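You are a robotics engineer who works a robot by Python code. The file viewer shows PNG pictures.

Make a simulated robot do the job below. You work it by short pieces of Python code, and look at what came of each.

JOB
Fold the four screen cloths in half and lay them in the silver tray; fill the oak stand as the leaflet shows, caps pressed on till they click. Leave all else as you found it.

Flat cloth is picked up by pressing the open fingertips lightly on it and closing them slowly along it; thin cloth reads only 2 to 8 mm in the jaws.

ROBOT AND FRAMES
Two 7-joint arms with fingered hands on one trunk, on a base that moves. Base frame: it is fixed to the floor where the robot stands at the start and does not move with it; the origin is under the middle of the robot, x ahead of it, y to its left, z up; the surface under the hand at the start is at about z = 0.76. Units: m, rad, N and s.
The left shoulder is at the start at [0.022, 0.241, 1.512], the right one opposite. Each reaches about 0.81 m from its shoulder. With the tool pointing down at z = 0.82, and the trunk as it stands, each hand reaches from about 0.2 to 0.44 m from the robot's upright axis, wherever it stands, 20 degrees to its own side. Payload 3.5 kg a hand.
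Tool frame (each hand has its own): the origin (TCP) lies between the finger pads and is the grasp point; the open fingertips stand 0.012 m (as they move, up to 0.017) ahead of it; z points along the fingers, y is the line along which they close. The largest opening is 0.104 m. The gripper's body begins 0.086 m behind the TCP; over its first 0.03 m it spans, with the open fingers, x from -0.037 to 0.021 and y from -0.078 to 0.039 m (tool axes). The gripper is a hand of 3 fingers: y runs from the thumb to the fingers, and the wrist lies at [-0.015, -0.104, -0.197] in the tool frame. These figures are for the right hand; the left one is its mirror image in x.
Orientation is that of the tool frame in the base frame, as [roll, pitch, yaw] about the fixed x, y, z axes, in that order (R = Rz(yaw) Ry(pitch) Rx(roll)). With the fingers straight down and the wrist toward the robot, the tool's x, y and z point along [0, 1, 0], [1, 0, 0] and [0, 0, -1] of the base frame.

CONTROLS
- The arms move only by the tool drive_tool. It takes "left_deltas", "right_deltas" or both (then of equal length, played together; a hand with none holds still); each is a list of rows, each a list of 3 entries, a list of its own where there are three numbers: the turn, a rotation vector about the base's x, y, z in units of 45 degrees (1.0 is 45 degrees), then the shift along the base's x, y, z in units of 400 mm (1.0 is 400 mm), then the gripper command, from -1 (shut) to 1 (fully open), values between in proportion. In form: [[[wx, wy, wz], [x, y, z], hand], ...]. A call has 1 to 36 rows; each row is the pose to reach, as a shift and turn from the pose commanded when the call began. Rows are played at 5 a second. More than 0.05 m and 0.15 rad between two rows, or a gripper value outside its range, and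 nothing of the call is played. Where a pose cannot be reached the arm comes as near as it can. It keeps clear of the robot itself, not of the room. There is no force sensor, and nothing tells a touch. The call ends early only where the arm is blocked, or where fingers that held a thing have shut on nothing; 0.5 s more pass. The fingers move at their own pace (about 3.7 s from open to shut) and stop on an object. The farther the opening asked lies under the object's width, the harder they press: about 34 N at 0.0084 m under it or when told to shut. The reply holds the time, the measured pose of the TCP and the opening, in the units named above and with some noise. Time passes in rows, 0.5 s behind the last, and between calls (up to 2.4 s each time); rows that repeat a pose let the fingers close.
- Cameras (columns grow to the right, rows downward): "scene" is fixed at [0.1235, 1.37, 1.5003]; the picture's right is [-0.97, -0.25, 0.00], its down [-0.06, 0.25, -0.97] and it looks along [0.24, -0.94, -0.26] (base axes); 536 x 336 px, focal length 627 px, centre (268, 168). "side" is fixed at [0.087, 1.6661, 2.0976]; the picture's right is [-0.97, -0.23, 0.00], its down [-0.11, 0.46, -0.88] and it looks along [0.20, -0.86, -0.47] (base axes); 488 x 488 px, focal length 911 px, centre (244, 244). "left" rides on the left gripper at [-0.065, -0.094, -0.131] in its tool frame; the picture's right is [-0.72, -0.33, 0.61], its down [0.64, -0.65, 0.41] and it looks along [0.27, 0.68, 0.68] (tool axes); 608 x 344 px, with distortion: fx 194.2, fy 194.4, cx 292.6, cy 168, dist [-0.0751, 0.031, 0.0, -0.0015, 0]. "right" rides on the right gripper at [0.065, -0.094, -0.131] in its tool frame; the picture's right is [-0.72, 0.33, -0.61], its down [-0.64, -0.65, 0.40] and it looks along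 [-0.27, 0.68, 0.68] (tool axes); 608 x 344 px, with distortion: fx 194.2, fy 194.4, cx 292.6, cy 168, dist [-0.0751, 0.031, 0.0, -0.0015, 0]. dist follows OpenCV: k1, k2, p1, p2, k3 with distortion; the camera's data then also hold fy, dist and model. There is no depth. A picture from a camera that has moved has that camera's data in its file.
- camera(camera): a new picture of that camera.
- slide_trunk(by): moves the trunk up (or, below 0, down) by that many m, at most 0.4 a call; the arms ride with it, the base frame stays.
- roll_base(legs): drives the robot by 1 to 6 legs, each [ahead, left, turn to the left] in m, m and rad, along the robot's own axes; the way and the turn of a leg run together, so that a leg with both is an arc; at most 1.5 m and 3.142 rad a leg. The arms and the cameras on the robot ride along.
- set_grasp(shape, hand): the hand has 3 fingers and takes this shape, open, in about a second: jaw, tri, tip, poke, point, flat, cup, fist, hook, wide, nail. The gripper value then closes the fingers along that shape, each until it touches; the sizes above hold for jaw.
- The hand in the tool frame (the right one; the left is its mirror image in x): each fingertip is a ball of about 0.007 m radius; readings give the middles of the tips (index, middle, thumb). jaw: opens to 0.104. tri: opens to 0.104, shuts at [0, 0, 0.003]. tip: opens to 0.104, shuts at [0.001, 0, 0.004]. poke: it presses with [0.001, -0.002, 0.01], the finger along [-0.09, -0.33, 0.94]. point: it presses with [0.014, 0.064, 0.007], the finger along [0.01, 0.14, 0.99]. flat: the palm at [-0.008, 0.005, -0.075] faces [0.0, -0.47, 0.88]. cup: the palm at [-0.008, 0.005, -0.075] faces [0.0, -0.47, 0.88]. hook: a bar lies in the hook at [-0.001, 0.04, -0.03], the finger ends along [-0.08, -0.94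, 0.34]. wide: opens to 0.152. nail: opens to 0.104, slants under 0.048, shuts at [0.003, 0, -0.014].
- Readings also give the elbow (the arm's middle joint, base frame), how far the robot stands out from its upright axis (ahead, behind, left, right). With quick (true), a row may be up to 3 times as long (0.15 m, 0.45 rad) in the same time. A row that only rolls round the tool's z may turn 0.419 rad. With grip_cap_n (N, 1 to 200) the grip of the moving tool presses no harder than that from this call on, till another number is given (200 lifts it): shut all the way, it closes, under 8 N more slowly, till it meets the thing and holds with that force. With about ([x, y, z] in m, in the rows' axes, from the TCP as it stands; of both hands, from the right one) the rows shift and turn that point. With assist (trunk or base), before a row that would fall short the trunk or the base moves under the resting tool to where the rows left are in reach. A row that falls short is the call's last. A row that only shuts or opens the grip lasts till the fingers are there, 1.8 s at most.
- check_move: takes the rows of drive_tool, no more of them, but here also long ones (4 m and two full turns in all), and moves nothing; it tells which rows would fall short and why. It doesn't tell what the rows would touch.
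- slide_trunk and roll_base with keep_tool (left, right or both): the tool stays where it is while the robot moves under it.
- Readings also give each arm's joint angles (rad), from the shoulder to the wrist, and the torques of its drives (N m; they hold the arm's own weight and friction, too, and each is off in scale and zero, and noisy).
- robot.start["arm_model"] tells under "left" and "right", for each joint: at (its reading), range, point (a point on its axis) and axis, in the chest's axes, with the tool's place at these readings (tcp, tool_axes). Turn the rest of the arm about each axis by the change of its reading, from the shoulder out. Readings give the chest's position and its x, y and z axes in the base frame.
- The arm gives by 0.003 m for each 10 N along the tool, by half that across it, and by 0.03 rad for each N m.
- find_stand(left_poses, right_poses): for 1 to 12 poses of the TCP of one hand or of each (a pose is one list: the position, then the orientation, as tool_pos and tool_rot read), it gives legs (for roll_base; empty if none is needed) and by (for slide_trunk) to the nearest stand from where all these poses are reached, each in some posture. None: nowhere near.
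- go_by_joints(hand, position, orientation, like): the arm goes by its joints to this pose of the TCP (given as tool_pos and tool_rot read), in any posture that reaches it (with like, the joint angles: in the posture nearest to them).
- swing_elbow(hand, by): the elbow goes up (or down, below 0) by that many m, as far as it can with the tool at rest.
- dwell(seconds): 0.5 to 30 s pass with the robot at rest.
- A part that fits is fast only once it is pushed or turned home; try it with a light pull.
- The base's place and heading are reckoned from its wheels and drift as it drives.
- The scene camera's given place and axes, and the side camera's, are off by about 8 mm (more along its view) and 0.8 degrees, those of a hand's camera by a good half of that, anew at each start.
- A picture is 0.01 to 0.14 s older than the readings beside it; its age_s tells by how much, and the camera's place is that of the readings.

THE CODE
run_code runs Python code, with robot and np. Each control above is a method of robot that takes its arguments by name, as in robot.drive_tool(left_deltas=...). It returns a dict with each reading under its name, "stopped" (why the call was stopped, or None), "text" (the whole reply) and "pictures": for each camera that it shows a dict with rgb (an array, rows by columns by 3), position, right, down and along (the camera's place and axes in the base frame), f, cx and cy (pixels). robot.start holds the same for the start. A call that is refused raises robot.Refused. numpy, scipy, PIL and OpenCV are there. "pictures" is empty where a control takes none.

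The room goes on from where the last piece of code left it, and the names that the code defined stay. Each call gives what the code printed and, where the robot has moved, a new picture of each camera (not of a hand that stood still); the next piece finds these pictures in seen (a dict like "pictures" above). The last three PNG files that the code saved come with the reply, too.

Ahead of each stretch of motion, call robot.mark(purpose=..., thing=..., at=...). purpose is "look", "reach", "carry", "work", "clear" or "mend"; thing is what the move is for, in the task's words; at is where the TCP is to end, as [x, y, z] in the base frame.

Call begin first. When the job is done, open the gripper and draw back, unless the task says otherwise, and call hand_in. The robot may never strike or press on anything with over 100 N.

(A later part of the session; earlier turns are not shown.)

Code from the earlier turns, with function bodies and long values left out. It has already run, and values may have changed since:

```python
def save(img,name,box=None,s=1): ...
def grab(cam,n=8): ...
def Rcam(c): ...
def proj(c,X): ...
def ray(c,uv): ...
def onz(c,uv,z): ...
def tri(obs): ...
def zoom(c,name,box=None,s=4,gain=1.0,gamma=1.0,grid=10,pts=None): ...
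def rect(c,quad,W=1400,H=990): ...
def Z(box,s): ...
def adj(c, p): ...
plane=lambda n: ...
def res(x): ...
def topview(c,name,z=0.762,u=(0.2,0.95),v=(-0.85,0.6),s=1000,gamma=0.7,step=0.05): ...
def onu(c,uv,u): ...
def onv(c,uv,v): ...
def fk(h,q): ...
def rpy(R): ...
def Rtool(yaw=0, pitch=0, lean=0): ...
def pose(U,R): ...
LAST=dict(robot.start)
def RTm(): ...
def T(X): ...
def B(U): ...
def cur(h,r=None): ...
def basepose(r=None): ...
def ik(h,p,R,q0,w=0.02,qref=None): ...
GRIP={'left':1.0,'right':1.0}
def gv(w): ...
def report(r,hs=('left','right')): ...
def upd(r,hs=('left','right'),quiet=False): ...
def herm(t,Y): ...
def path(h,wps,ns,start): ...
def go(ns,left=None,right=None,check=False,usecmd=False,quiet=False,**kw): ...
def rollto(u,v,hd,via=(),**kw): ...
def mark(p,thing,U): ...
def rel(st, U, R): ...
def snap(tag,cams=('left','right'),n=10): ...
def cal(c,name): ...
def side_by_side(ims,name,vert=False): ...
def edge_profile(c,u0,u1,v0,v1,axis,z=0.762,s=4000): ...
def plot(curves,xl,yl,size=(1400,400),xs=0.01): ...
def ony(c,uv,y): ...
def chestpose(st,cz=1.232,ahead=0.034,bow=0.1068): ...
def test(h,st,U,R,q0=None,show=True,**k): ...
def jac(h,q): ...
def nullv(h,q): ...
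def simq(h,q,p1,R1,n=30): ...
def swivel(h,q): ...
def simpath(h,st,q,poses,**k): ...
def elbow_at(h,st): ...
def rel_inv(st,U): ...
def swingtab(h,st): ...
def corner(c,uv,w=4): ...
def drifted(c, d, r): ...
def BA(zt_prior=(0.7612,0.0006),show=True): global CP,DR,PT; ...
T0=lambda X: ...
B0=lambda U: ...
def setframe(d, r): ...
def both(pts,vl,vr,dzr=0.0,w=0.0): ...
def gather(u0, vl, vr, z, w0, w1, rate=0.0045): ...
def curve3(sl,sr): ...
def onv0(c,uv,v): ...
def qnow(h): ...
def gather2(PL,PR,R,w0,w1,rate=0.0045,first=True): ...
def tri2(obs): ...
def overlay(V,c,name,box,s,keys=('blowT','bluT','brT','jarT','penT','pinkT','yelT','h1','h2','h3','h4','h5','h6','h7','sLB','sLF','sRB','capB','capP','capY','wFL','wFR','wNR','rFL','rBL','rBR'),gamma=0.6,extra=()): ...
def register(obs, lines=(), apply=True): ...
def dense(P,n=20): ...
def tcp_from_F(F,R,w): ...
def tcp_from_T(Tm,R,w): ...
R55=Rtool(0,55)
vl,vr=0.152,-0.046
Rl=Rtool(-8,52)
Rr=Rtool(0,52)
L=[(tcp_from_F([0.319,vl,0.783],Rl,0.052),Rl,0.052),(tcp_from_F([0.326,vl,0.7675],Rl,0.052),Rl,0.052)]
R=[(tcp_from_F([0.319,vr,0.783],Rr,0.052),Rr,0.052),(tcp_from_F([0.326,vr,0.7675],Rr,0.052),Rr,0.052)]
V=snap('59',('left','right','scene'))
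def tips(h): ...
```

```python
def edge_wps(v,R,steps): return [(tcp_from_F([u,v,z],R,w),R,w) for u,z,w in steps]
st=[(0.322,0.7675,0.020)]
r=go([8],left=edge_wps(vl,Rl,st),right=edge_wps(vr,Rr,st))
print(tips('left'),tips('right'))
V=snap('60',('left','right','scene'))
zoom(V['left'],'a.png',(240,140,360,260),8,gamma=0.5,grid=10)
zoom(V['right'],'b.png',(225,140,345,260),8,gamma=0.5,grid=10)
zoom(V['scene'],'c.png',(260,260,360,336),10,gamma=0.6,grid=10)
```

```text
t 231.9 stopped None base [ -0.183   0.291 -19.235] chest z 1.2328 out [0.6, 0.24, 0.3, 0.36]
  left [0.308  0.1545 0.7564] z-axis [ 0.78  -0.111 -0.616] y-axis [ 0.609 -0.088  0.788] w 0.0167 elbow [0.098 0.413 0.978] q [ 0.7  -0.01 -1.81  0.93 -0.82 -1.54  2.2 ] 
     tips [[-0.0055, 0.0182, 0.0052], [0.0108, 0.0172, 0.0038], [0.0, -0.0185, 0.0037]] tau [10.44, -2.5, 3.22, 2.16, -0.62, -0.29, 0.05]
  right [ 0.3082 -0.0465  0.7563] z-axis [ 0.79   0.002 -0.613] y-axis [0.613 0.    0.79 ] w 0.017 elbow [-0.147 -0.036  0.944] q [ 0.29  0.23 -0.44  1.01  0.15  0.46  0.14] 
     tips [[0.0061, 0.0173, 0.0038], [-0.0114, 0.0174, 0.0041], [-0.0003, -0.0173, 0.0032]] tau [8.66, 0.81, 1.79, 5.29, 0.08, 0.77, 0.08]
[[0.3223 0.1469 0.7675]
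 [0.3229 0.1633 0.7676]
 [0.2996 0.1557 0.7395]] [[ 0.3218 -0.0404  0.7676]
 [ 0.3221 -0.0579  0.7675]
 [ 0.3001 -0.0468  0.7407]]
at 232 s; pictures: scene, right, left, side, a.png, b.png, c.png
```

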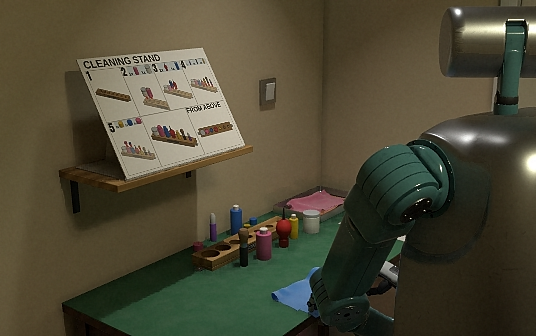

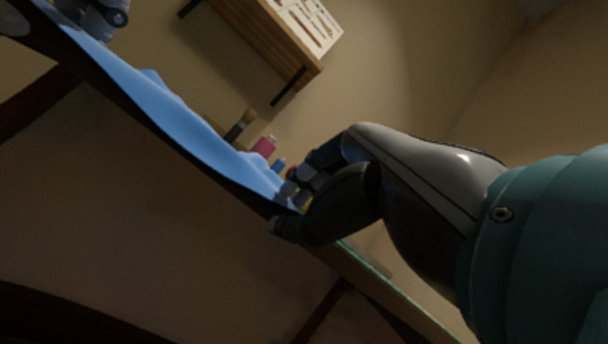

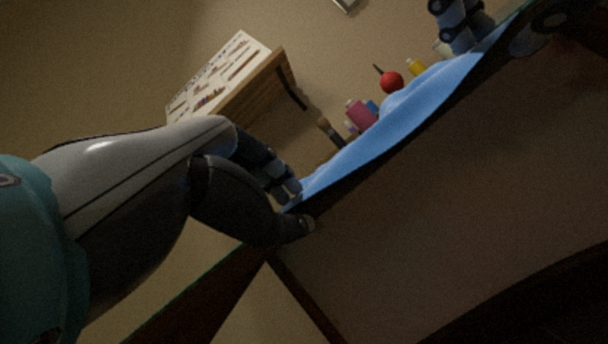

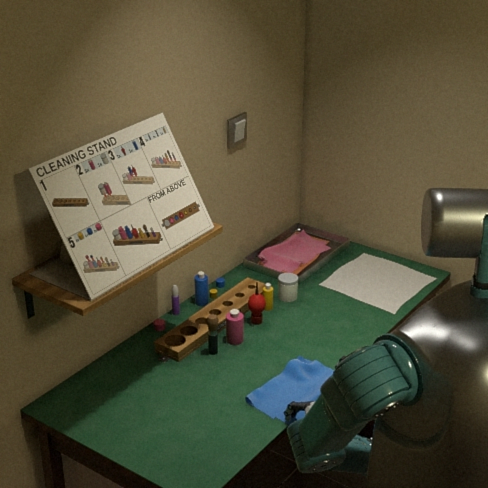

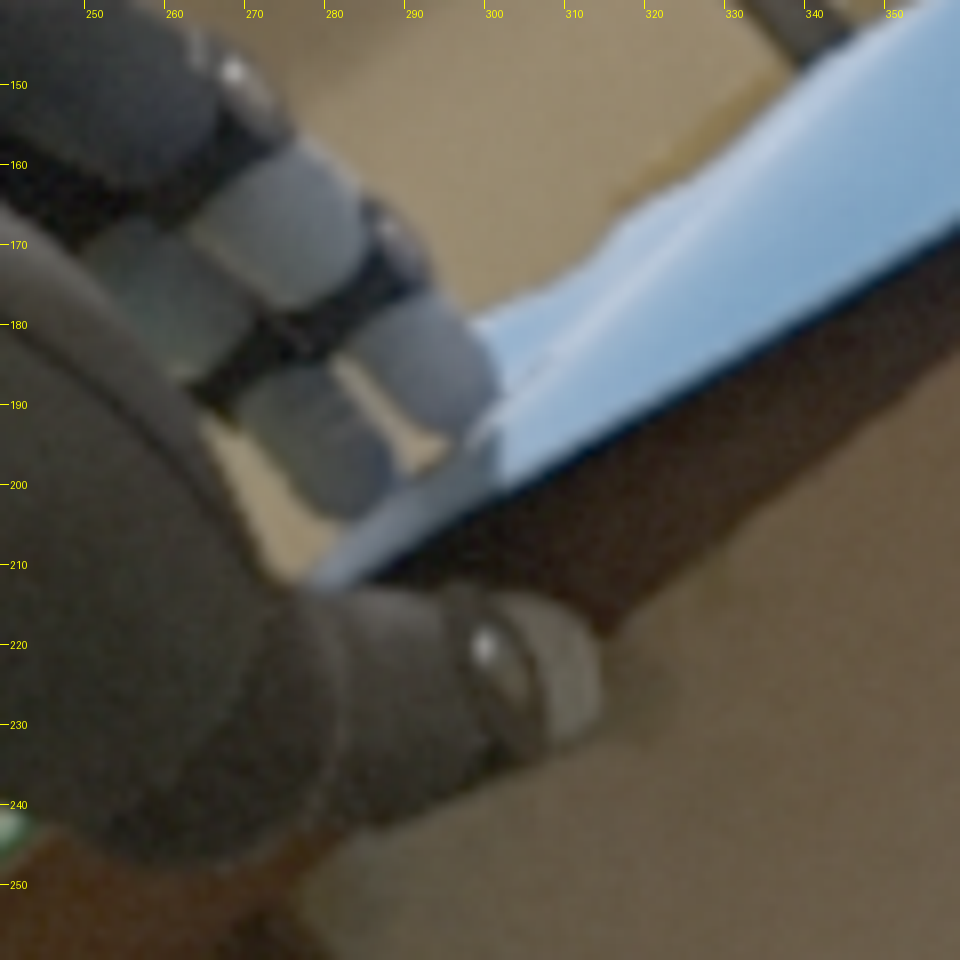

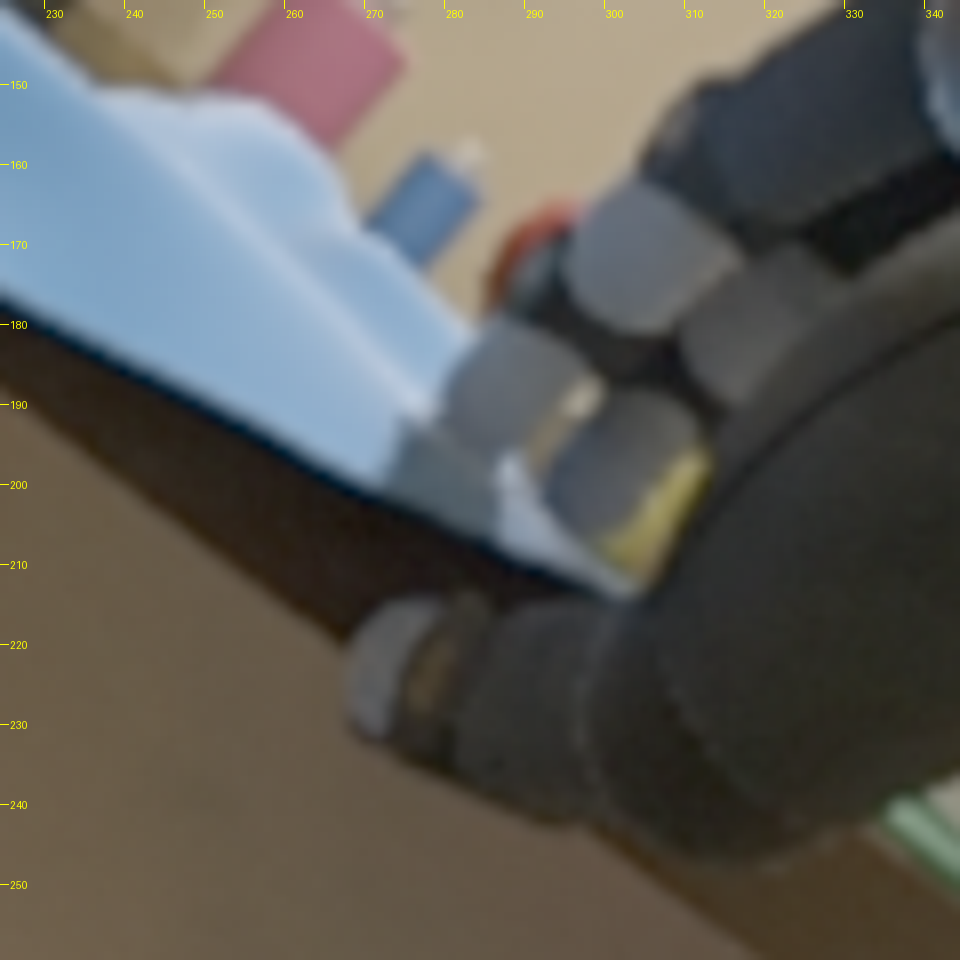

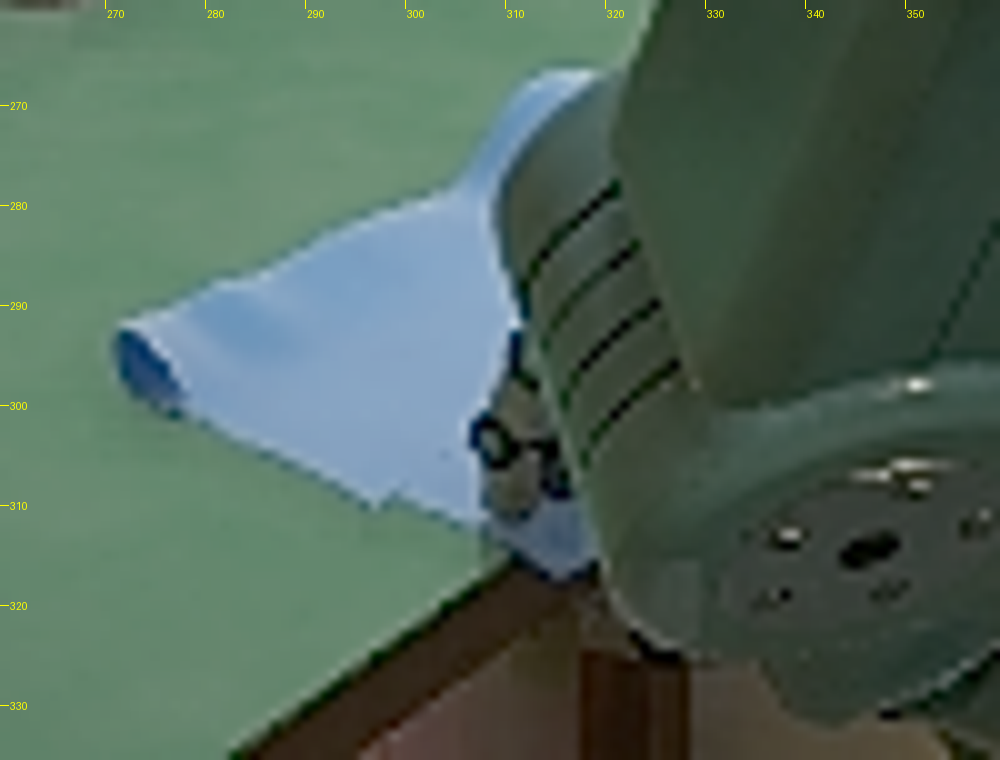

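```python
st=[(0.323,0.7652,0.017),(0.3155,0.7652,0.015)]
GRIP['left']=GRIP['right']=gv(0.018)
r=go([2,4],left=edge_wps(vl,Rl,st),right=edge_wps(vr,Rr,st))
print(tips('left'),tips('right'))
V=snap('61',('left','right','scene'))
zoom(V['left'],'a.png',(240,140,360,260),8,gamma=0.5,grid=10)
zoom(V['right'],'b.png',(225,140,345,260),8,gamma=0.5,grid=10)
zoom(V['scene'],'c.png',(260,260,360,336),10,gamma=0.6,grid=10)
```

```text
t 234.0 stopped None base [ -0.183   0.291 -19.235] chest z 1.2329 out [0.6, 0.24, 0.3, 0.36]
  left [0.3048 0.1534 0.757 ] z-axis [ 0.781 -0.111 -0.614] y-axis [ 0.608 -0.087  0.789] w 0.0164 elbow [0.097 0.412 0.977] q [ 0.7  -0.02 -1.81  0.93 -0.83 -1.55  2.2 ] 
     tips [[-0.0054, 0.0173, 0.0047], [0.0113, 0.0158, 0.0049], [0.0008, -0.0149, 0.0027]] tau [7.76, -2.43, 2.55, 3.23, -0.24, 0.12, 0.0]
  right [ 0.3043 -0.045   0.757 ] z-axis [ 0.792  0.002 -0.61 ] y-axis [0.61  0.    0.792] w 0.0158 elbow [-0.152 -0.036  0.943] q [ 0.27  0.23 -0.44  1.03  0.15  0.45  0.14] 
     tips [[0.0067, 0.0163, 0.004], [-0.0111, 0.0174, 0.0053], [0.0007, -0.016, 0.0028]] tau [6.06, 1.58, 1.0, 3.24, 0.01, 0.24, 0.11]
[[0.3182 0.146  0.7678]
 [0.3198 0.1627 0.7665]
 [0.2979 0.1552 0.7436]] [[ 0.3174 -0.0383  0.7675]
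 [ 0.3191 -0.0561  0.7675]
 [ 0.2967 -0.0443  0.7426]]
at 234 s; pictures: scene, right, left, side, a.png, b.png, c.png
```

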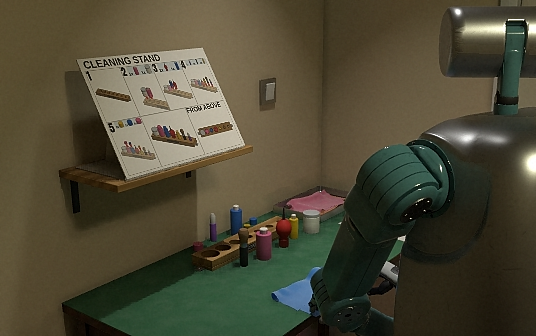

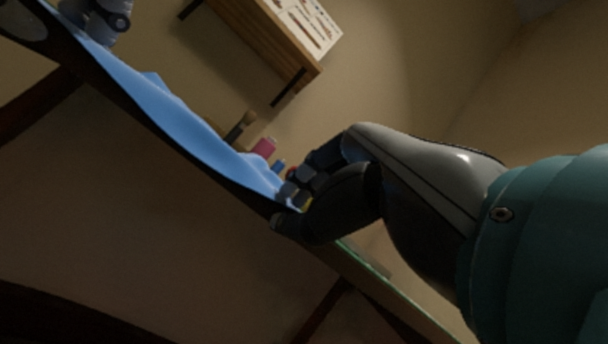

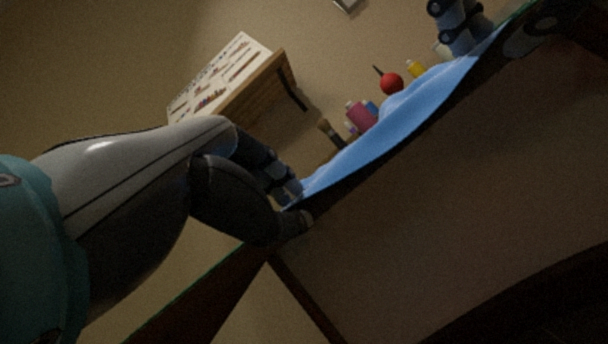

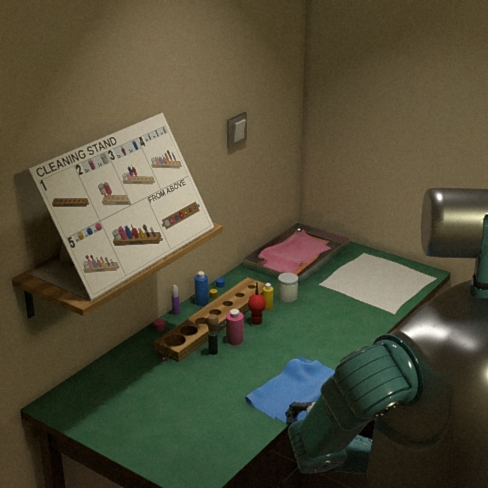

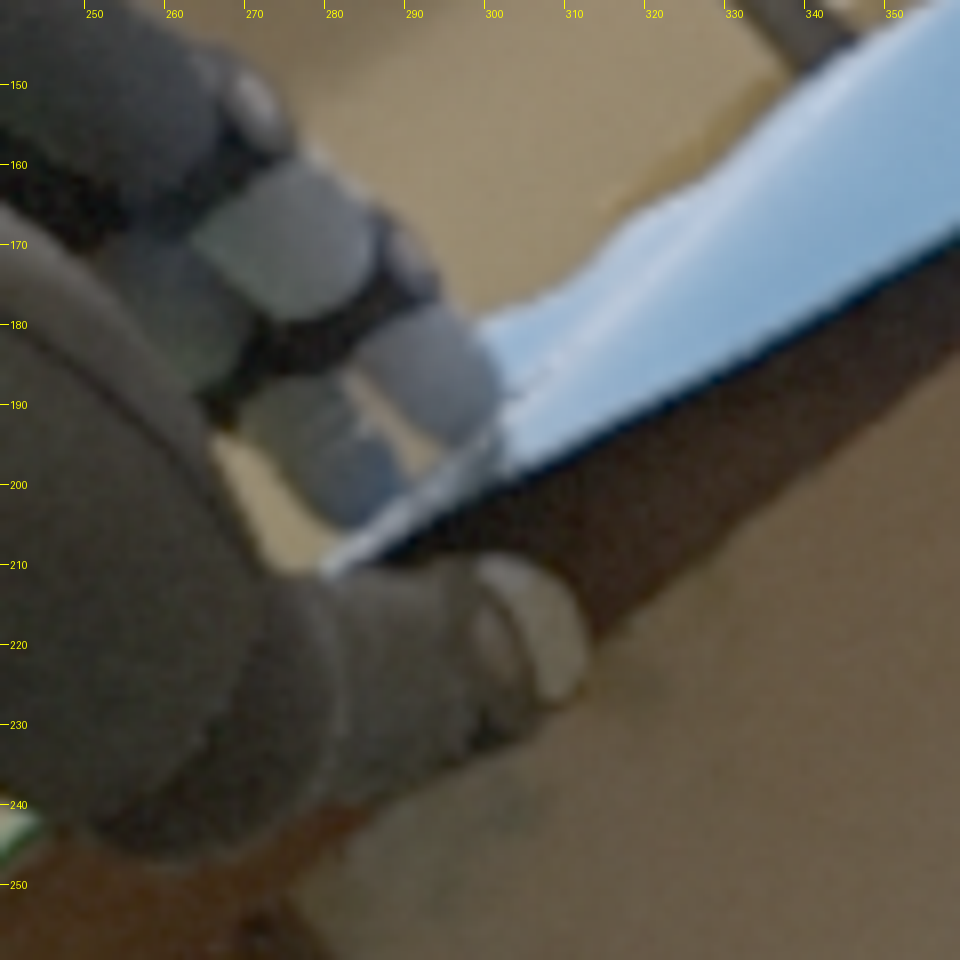

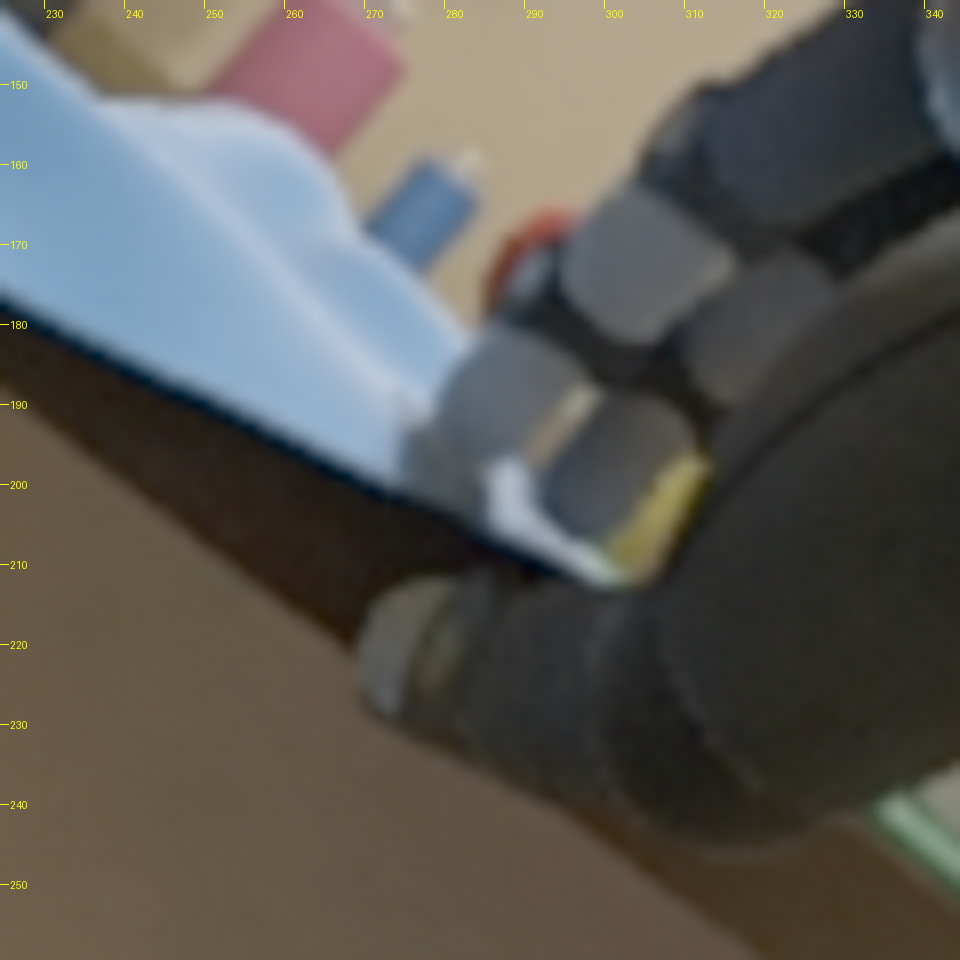

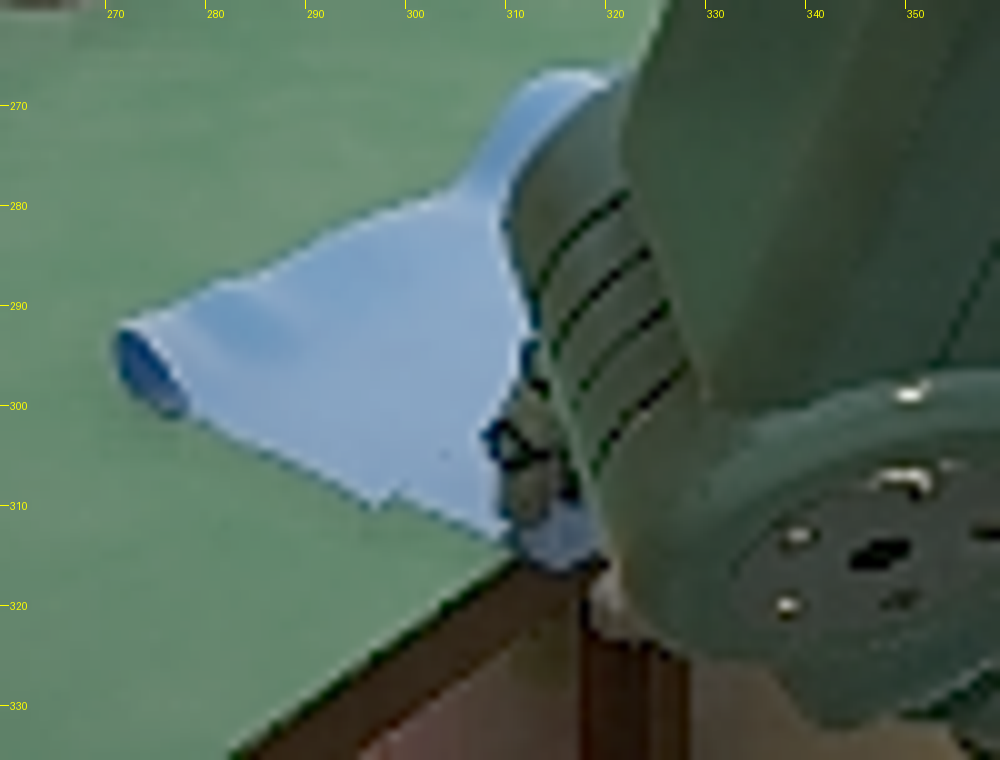

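```python
st=[(0.3185,0.7668,0.010),(0.3175,0.7675,0.003),(0.3165,0.7730,0.0),(0.3165,0.779,0.0),(0.3165,0.779,0.0)]
r=go([2,3,3,2,2],left=edge_wps(vl,Rl,st),right=edge_wps(vr,Rr,st))
print(tips('left'),tips('right'))
V=snap('62',('left','right','scene'))
zoom(V['left'],'a.png',(240,140,360,260),8,gamma=0.5,grid=10)
zoom(V['right'],'b.png',(225,140,345,260),8,gamma=0.5,grid=10)
zoom(V['scene'],'c.png',(260,260,360,336),10,gamma=0.6,grid=10)
```

```text
t 236.7 stopped None base [ -0.183   0.291 -19.235] chest z 1.2328 out [0.59, 0.24, 0.3, 0.37]
  left [0.3084 0.153  0.7751] z-axis [ 0.777 -0.108 -0.62 ] y-axis [ 0.615 -0.079  0.785] w 0.0 elbow [0.109 0.423 0.981] q [ 0.73  0.03 -1.78  1.05 -0.82 -1.58  2.13] 
     tips [[-0.0064, 0.0054, 0.0029], [0.011, 0.0016, 0.0011], [0.0014, -0.0002, 0.0]] tau [11.47, -1.7, 3.84, 2.84, -0.81, -0.48, -0.01]
  right [ 0.3084 -0.046   0.7749] z-axis [ 0.785  0.002 -0.62 ] y-axis [ 0.62  -0.001  0.785] w 0.0019 elbow [-0.159 -0.04   0.943] q [ 0.25  0.25 -0.42  1.14  0.16  0.36  0.14] 
     tips [[0.0064, 0.0084, 0.0045], [-0.0101, 0.0044, 0.0011], [0.003, -0.0024, -0.0001]] tau [8.52, 1.57, 2.23, 5.56, 0.12, 1.0, 0.12]
[[0.3131 0.1459 0.7776]
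 [0.3117 0.1636 0.7756]
 [0.3084 0.1544 0.7749]] [[ 0.3172 -0.0396  0.7787]
 [ 0.312  -0.0561  0.7777]
 [ 0.3069 -0.043   0.7731]]
at 237 s; pictures: scene, right, left, side, a.png, b.png, c.png
```

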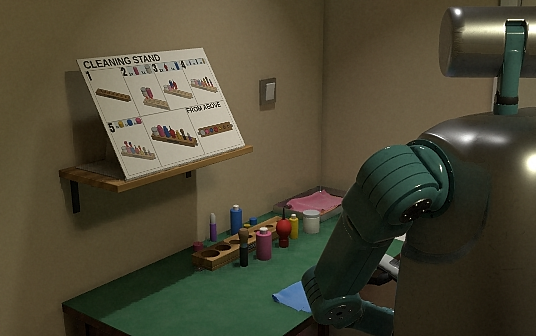

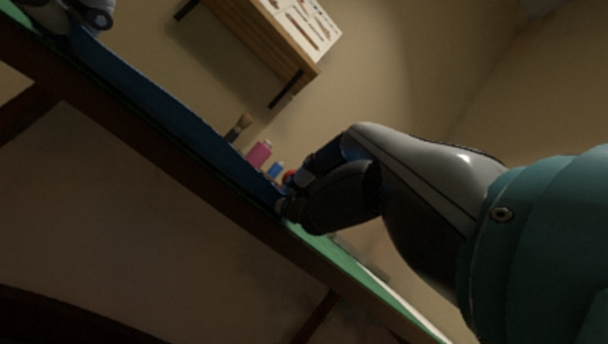

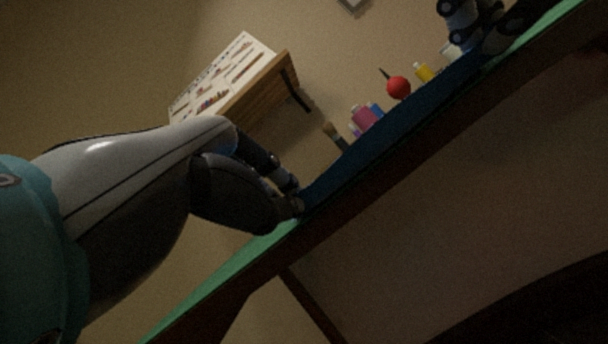

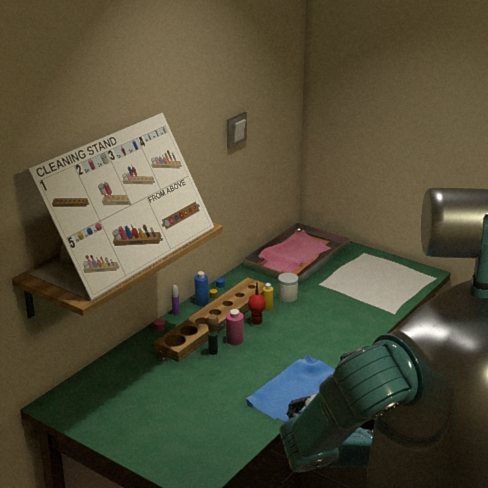

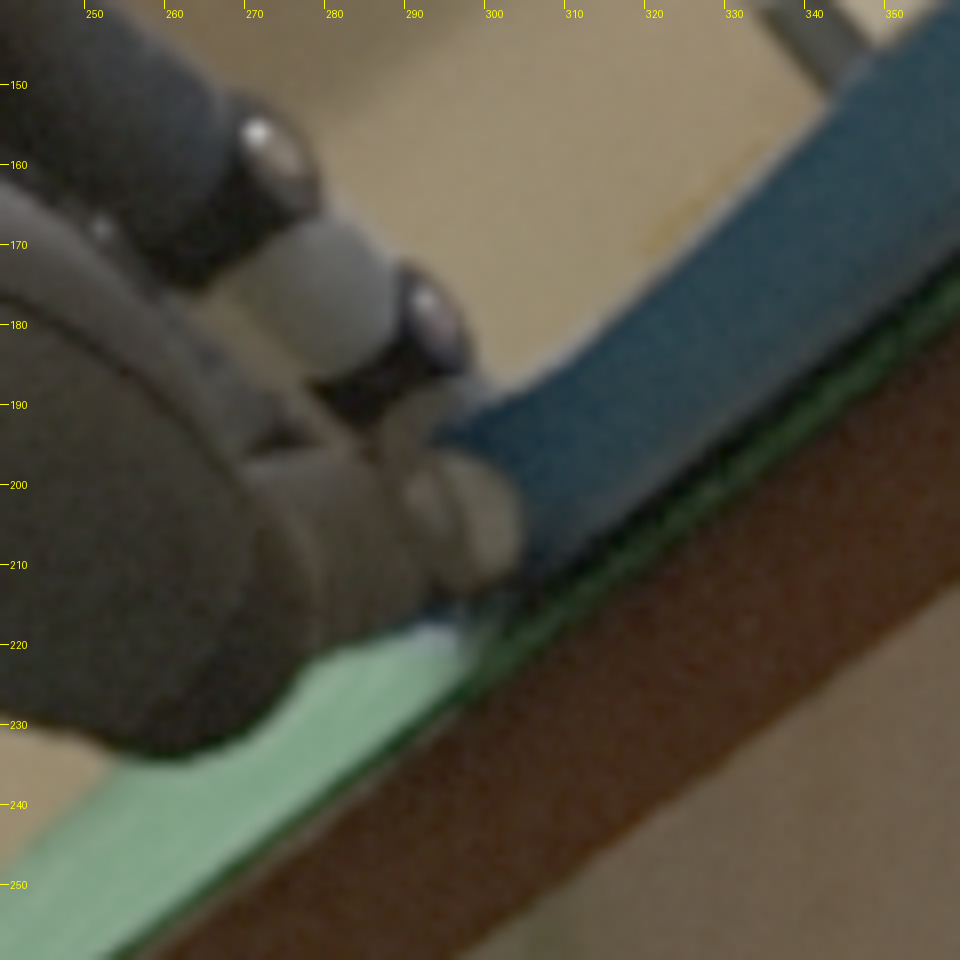

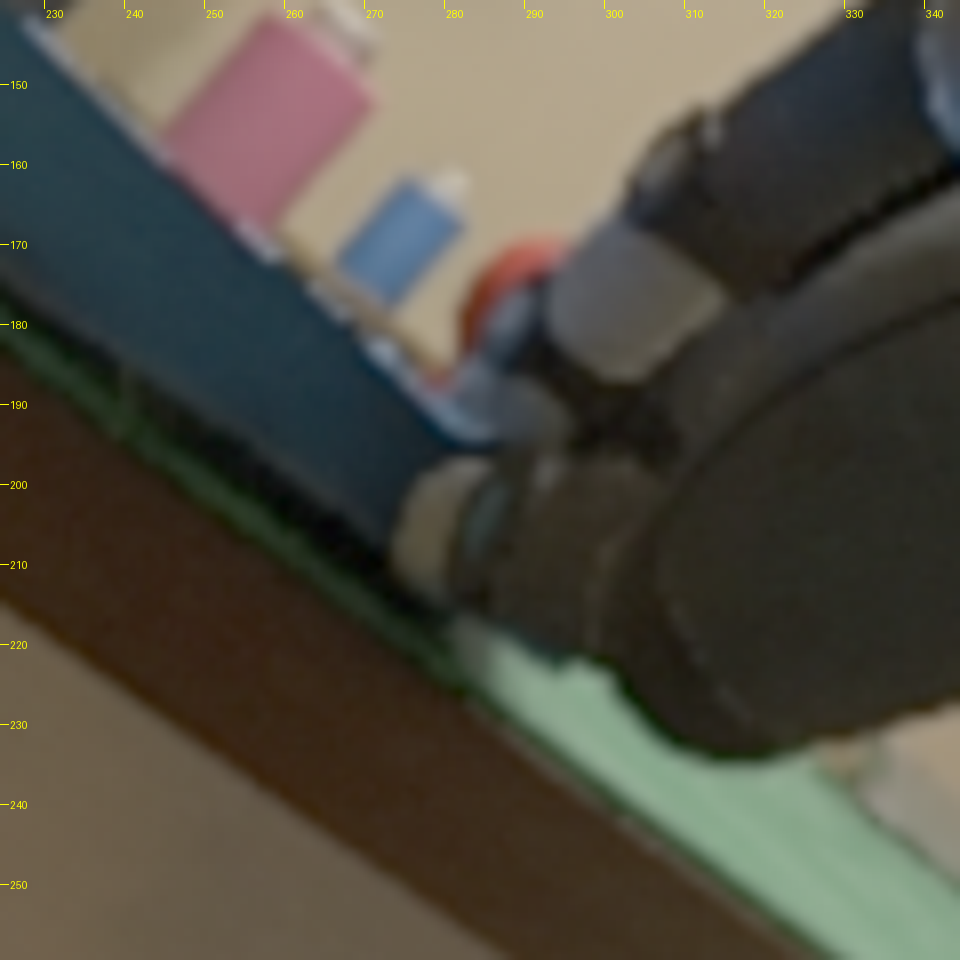

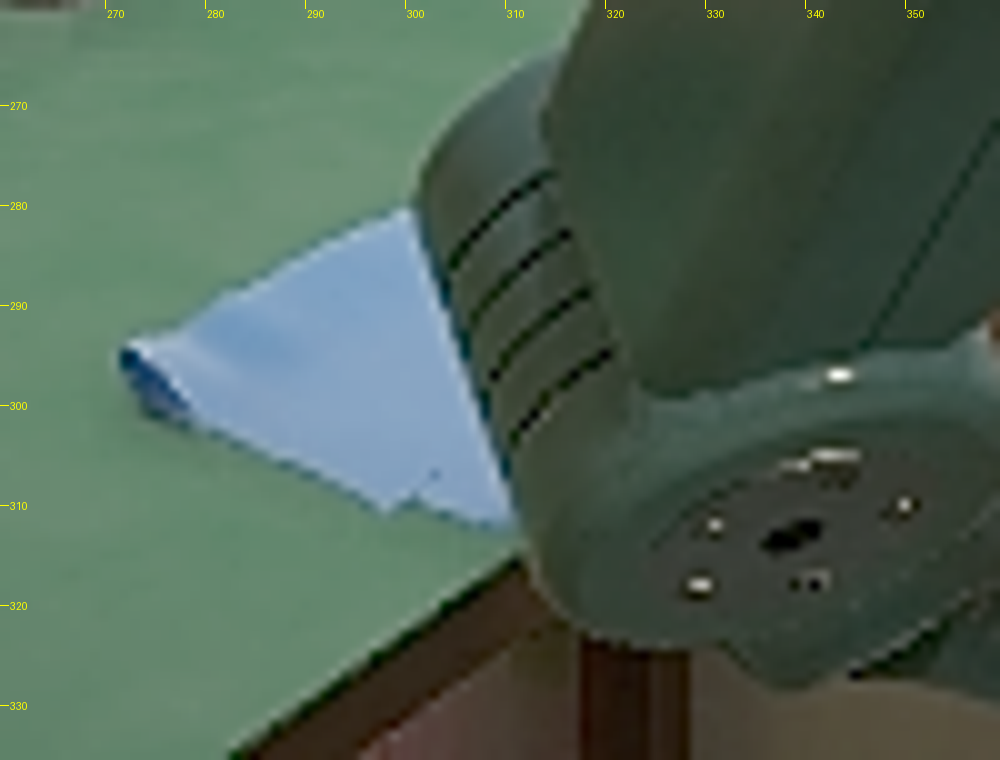

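```python
mark('mend','blue screen cloth',[0.375,-0.045,1.02])
L=[([0.325,0.152,0.83],Rtool(-6,48),0.0),([0.365,0.152,0.93],Rtool(-3,38),0.0),([0.375,0.152,1.02],Rtool(0,27),0.0)]
R=[([0.325,-0.045,0.83],Rtool(0,48),0.0),([0.365,-0.045,0.93],Rtool(0,38),0.0),([0.375,-0.045,1.02],Rtool(0,27),0.0)]
r=go([3,4,5],left=L,right=R)
V=snap('63',('left','right','scene'))
zoom(V['left'],'a.png',(200,0,608,344),3,gamma=0.6,grid=20)
zoom(V['right'],'b.png',(0,0,408,344),3,gamma=0.6,grid=20)
zoom(V['scene'],'c.png',(250,170,390,320),7,gamma=0.6,grid=10)
```

```text
t 240.1 stopped None base [ -0.183   0.291 -19.235] chest z 1.2327 out [0.67, 0.24, 0.33, 0.39]
  left [0.3746 0.1522 1.02  ] z-axis [ 0.454  0.003 -0.891] y-axis [ 0.891 -0.008  0.454] w 0.0 elbow [0.215 0.439 1.086] q [ 1.15  0.19 -1.25  1.76 -0.08 -1.84  1.39] 
     tips [[-0.0064, 0.0073, 0.0049], [0.0092, -0.0009, 0.0002], [-0.0042, 0.0, 0.0005]] tau [16.51, -0.44, 6.34, 3.23, -1.03, 0.12, -0.02]
  right [ 0.3751 -0.0455  1.0198] z-axis [ 0.455 -0.    -0.89 ] y-axis [ 0.89  -0.     0.455] w 0.0 elbow [-0.049 -0.099  1.012] q [ 0.74  0.32 -0.43  1.74  0.37 -1.07  0.22] 
     tips [[0.0061, 0.0104, 0.0059], [-0.0117, -0.0018, -0.0007], [0.0033, 0.0, 0.0002]] tau [12.94, 0.4, 4.01, 4.88, -0.12, 0.97, 0.09]
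at 242 s; pictures: scene, right, left, side, a.png, b.png, c.png
```

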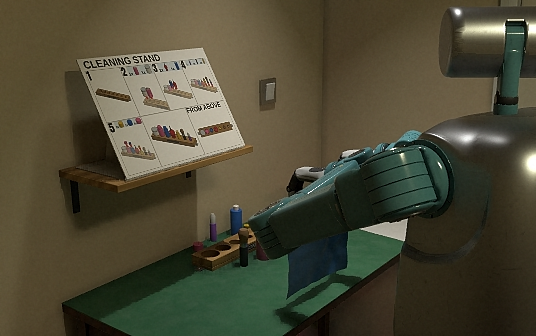

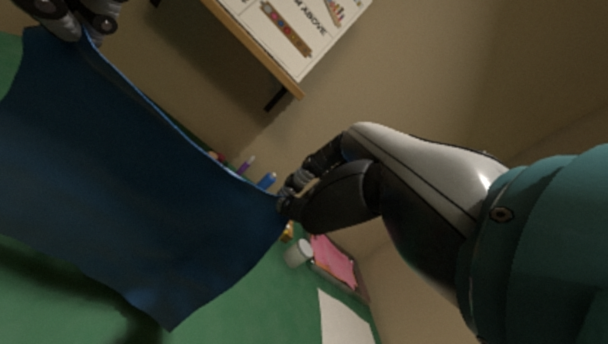

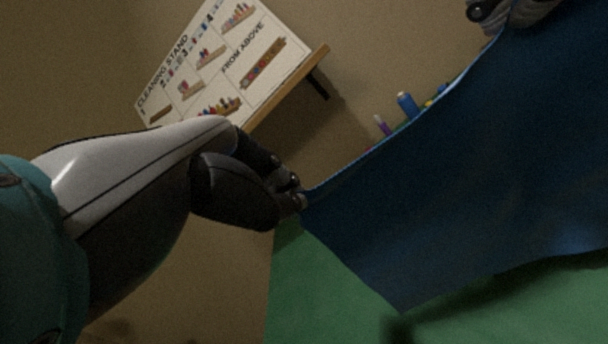

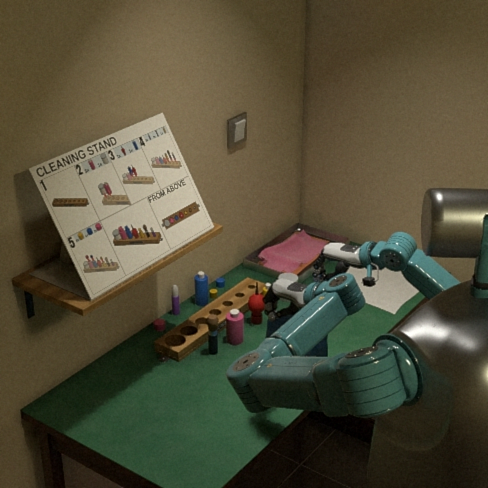

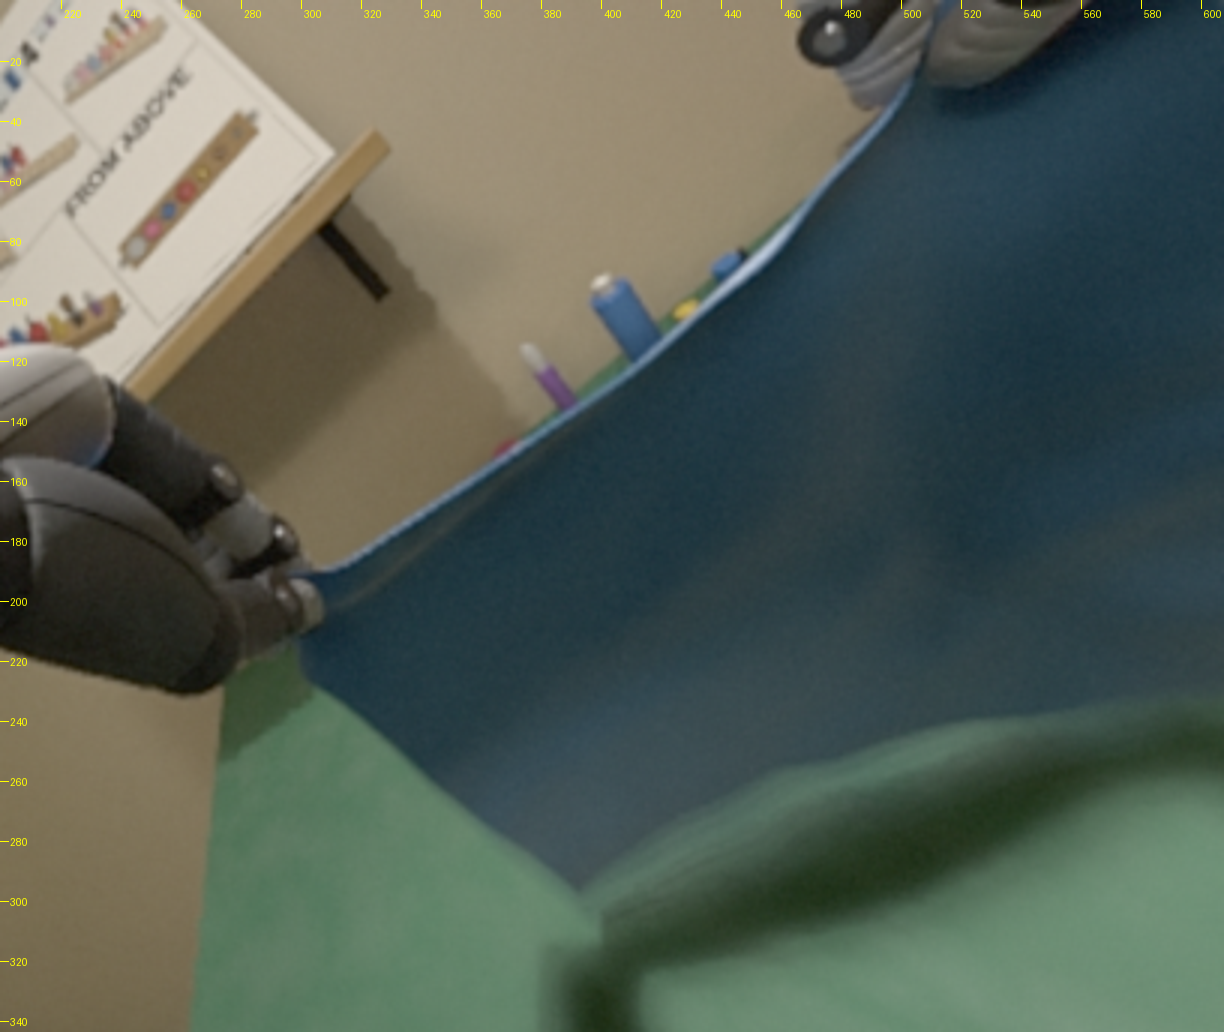

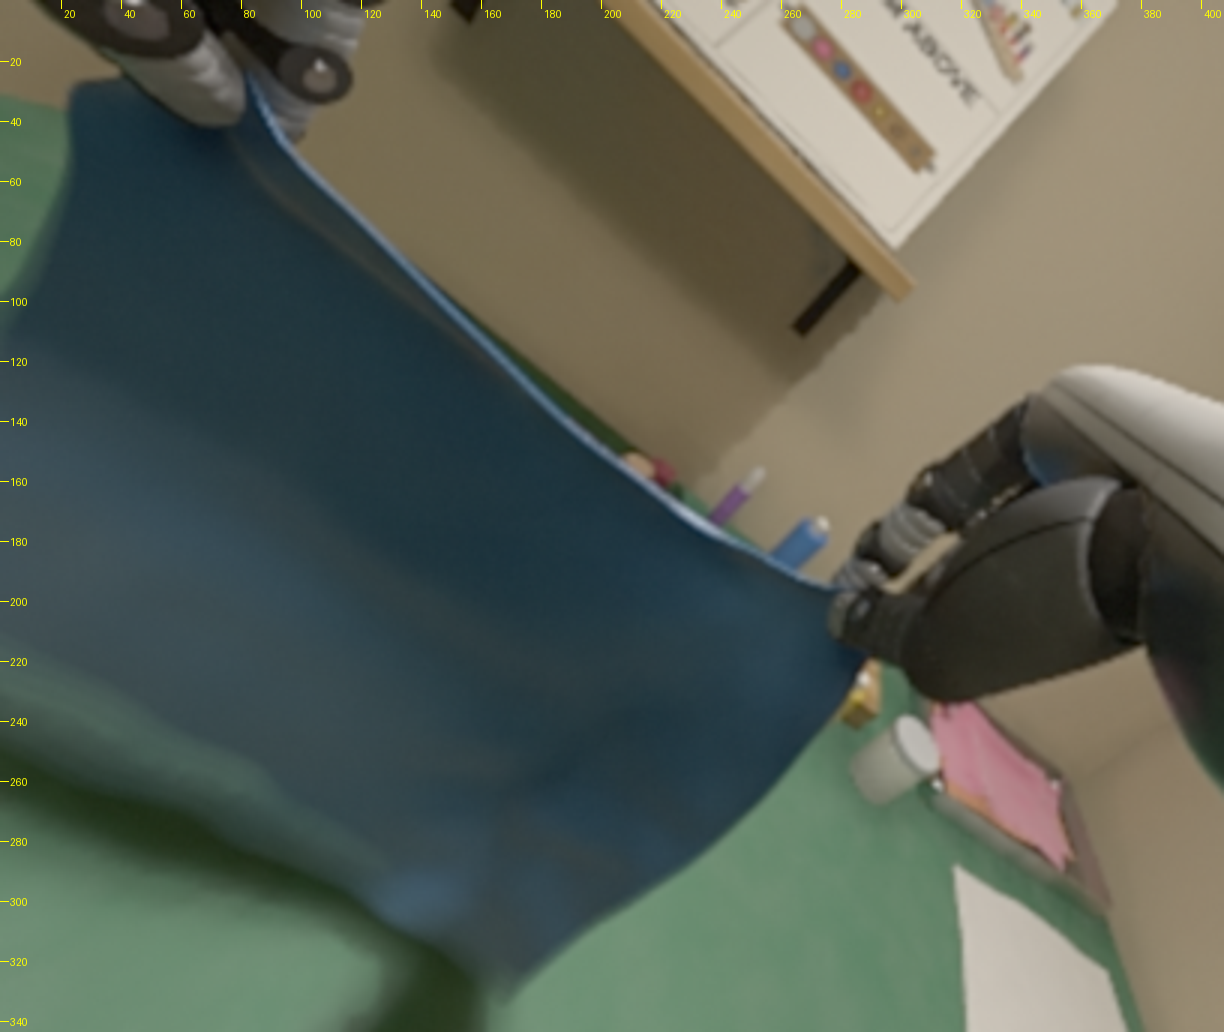

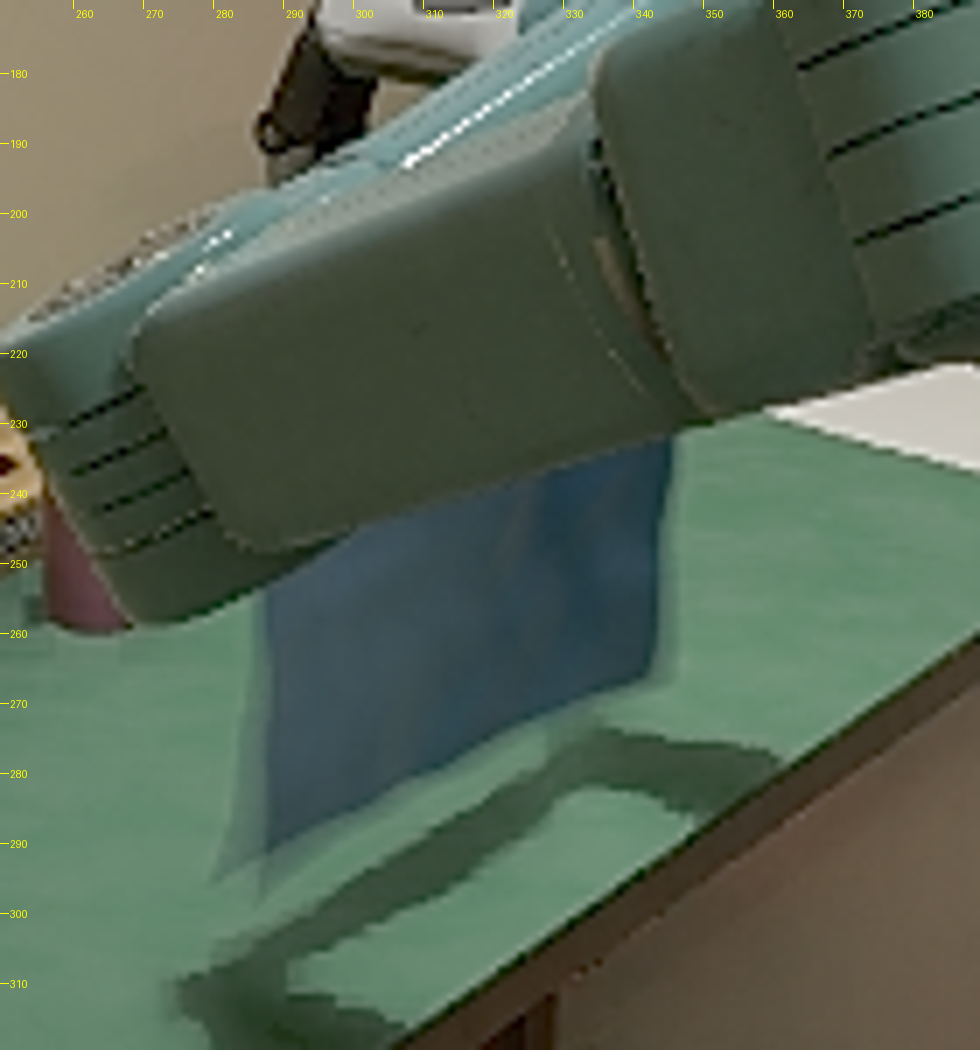

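```python
V=snap('63b',('left','right','scene'),4)
zoom(V['left'],'a.png',(300,200,608,344),3,gamma=0.6,grid=20)
zoom(V['right'],'b.png',(0,200,308,344),3,gamma=0.6,grid=20)
zoom(V['scene'],'c.png',(270,230,370,320),7,gamma=0.6,grid=10)
ST=(0.15,-0.225,-20)
pts=[(0.70,1.015,27),(0.76,0.955,27),(0.80,0.905,27),(0.76,0.875,30),(0.71,0.835,33),(0.69,0.80,35),(0.67,0.85,30)]
simpath('left',ST,qnow('left'),[([u,-0.413,z],Rtool(0,p)) for u,z,p in pts])
simpath('right',ST,qnow('right'),[([u,-0.610,z],Rtool(0,p)) for u,z,p in pts])
```

```text
left [ 0.7   -0.413  1.015] q [ 1.18  0.04 -1.26  1.55 -0.1  -1.8   1.42] elbow [ 0.531 -0.123  1.092] wrist [ 0.52 -0.4   1.14] sw 63
  left [ 0.76  -0.413  0.955] q [ 1.15  0.04 -1.29  1.26 -0.12 -1.51  1.48] elbow [ 0.526 -0.123  1.083] wrist [ 0.58 -0.4   1.08] sw 64
  left [ 0.8   -0.413  0.905] q [ 1.13 -0.03 -1.31  0.94 -0.16 -1.26  1.55] elbow [ 0.516 -0.142  1.081] wrist [ 0.62 -0.4   1.03] sw 65
  left [ 0.76  -0.413  0.875] q [ 1.04 -0.02 -1.38  1.04 -0.27 -1.35  1.65] elbow [ 0.501 -0.134  1.055] wrist [ 0.57 -0.4   0.99] sw 65
  left [ 0.71  -0.413  0.835] q [ 0.93 -0.05 -1.47  1.06 -0.4  -1.43  1.78] elbow [ 0.477 -0.134  1.028] wrist [ 0.51 -0.4   0.94] sw 64
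  left [ 0.69  -0.413  0.8  ] q [ 0.87 -0.11 -1.53  0.93 -0.48 -1.41  1.89] elbow [ 0.455 -0.145  1.016] wrist [ 0.49 -0.4   0.9 ] sw 64
  left [ 0.67  -0.413  0.85 ] q [ 0.91 -0.02 -1.45  1.26 -0.37 -1.58  1.71] elbow [ 0.476 -0.123  1.022] wrist [ 0.48 -0.4   0.97] sw 61
  right [ 0.7   -0.61   1.015] q [ 0.77  0.39 -0.39  1.65  0.52 -0.99  0.11] elbow [ 0.265 -0.635  1.023] wrist [ 0.52 -0.63  1.14] sw 31
  right [ 0.76  -0.61   0.955] q [ 0.86  0.26 -0.46  1.23  0.53 -0.73 -0.02] elbow [ 0.303 -0.607  1.033] wrist [ 0.58 -0.63  1.08] sw 30
  right [ 0.8   -0.61   0.905] q [ 1.    0.15 -0.52  0.78  0.7  -0.46 -0.23] elbow [ 0.342 -0.583  1.06 ] wrist [ 0.62 -0.63  1.03] sw 30
  right [ 0.76  -0.61   0.875] q [ 0.79  0.23 -0.49  1.03  0.63 -0.42 -0.18] elbow [ 0.294 -0.592  1.016] wrist [ 0.57 -0.63  0.99] sw 30
  right [ 0.71  -0.61   0.835] q [ 0.59  0.31 -0.48  1.19  0.64 -0.3  -0.18] elbow [ 0.239 -0.597  0.983] wrist [ 0.51 -0.63  0.94] sw 33
  right [ 0.69 -0.61  0.8 ] q [ 0.55  0.35 -0.57  1.13  0.73 -0.12 -0.21] elbow [ 0.223 -0.604  0.979] wrist [ 0.49 -0.63  0.9 ] sw 39
  right [ 0.67 -0.61  0.85] q [ 0.45  0.34 -0.36  1.45  0.54 -0.5  -0.11] elbow [ 0.202 -0.598  0.969] wrist [ 0.48 -0.63  0.97] sw 30
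at 243 s; pictures: a.png, b.png, c.png
```

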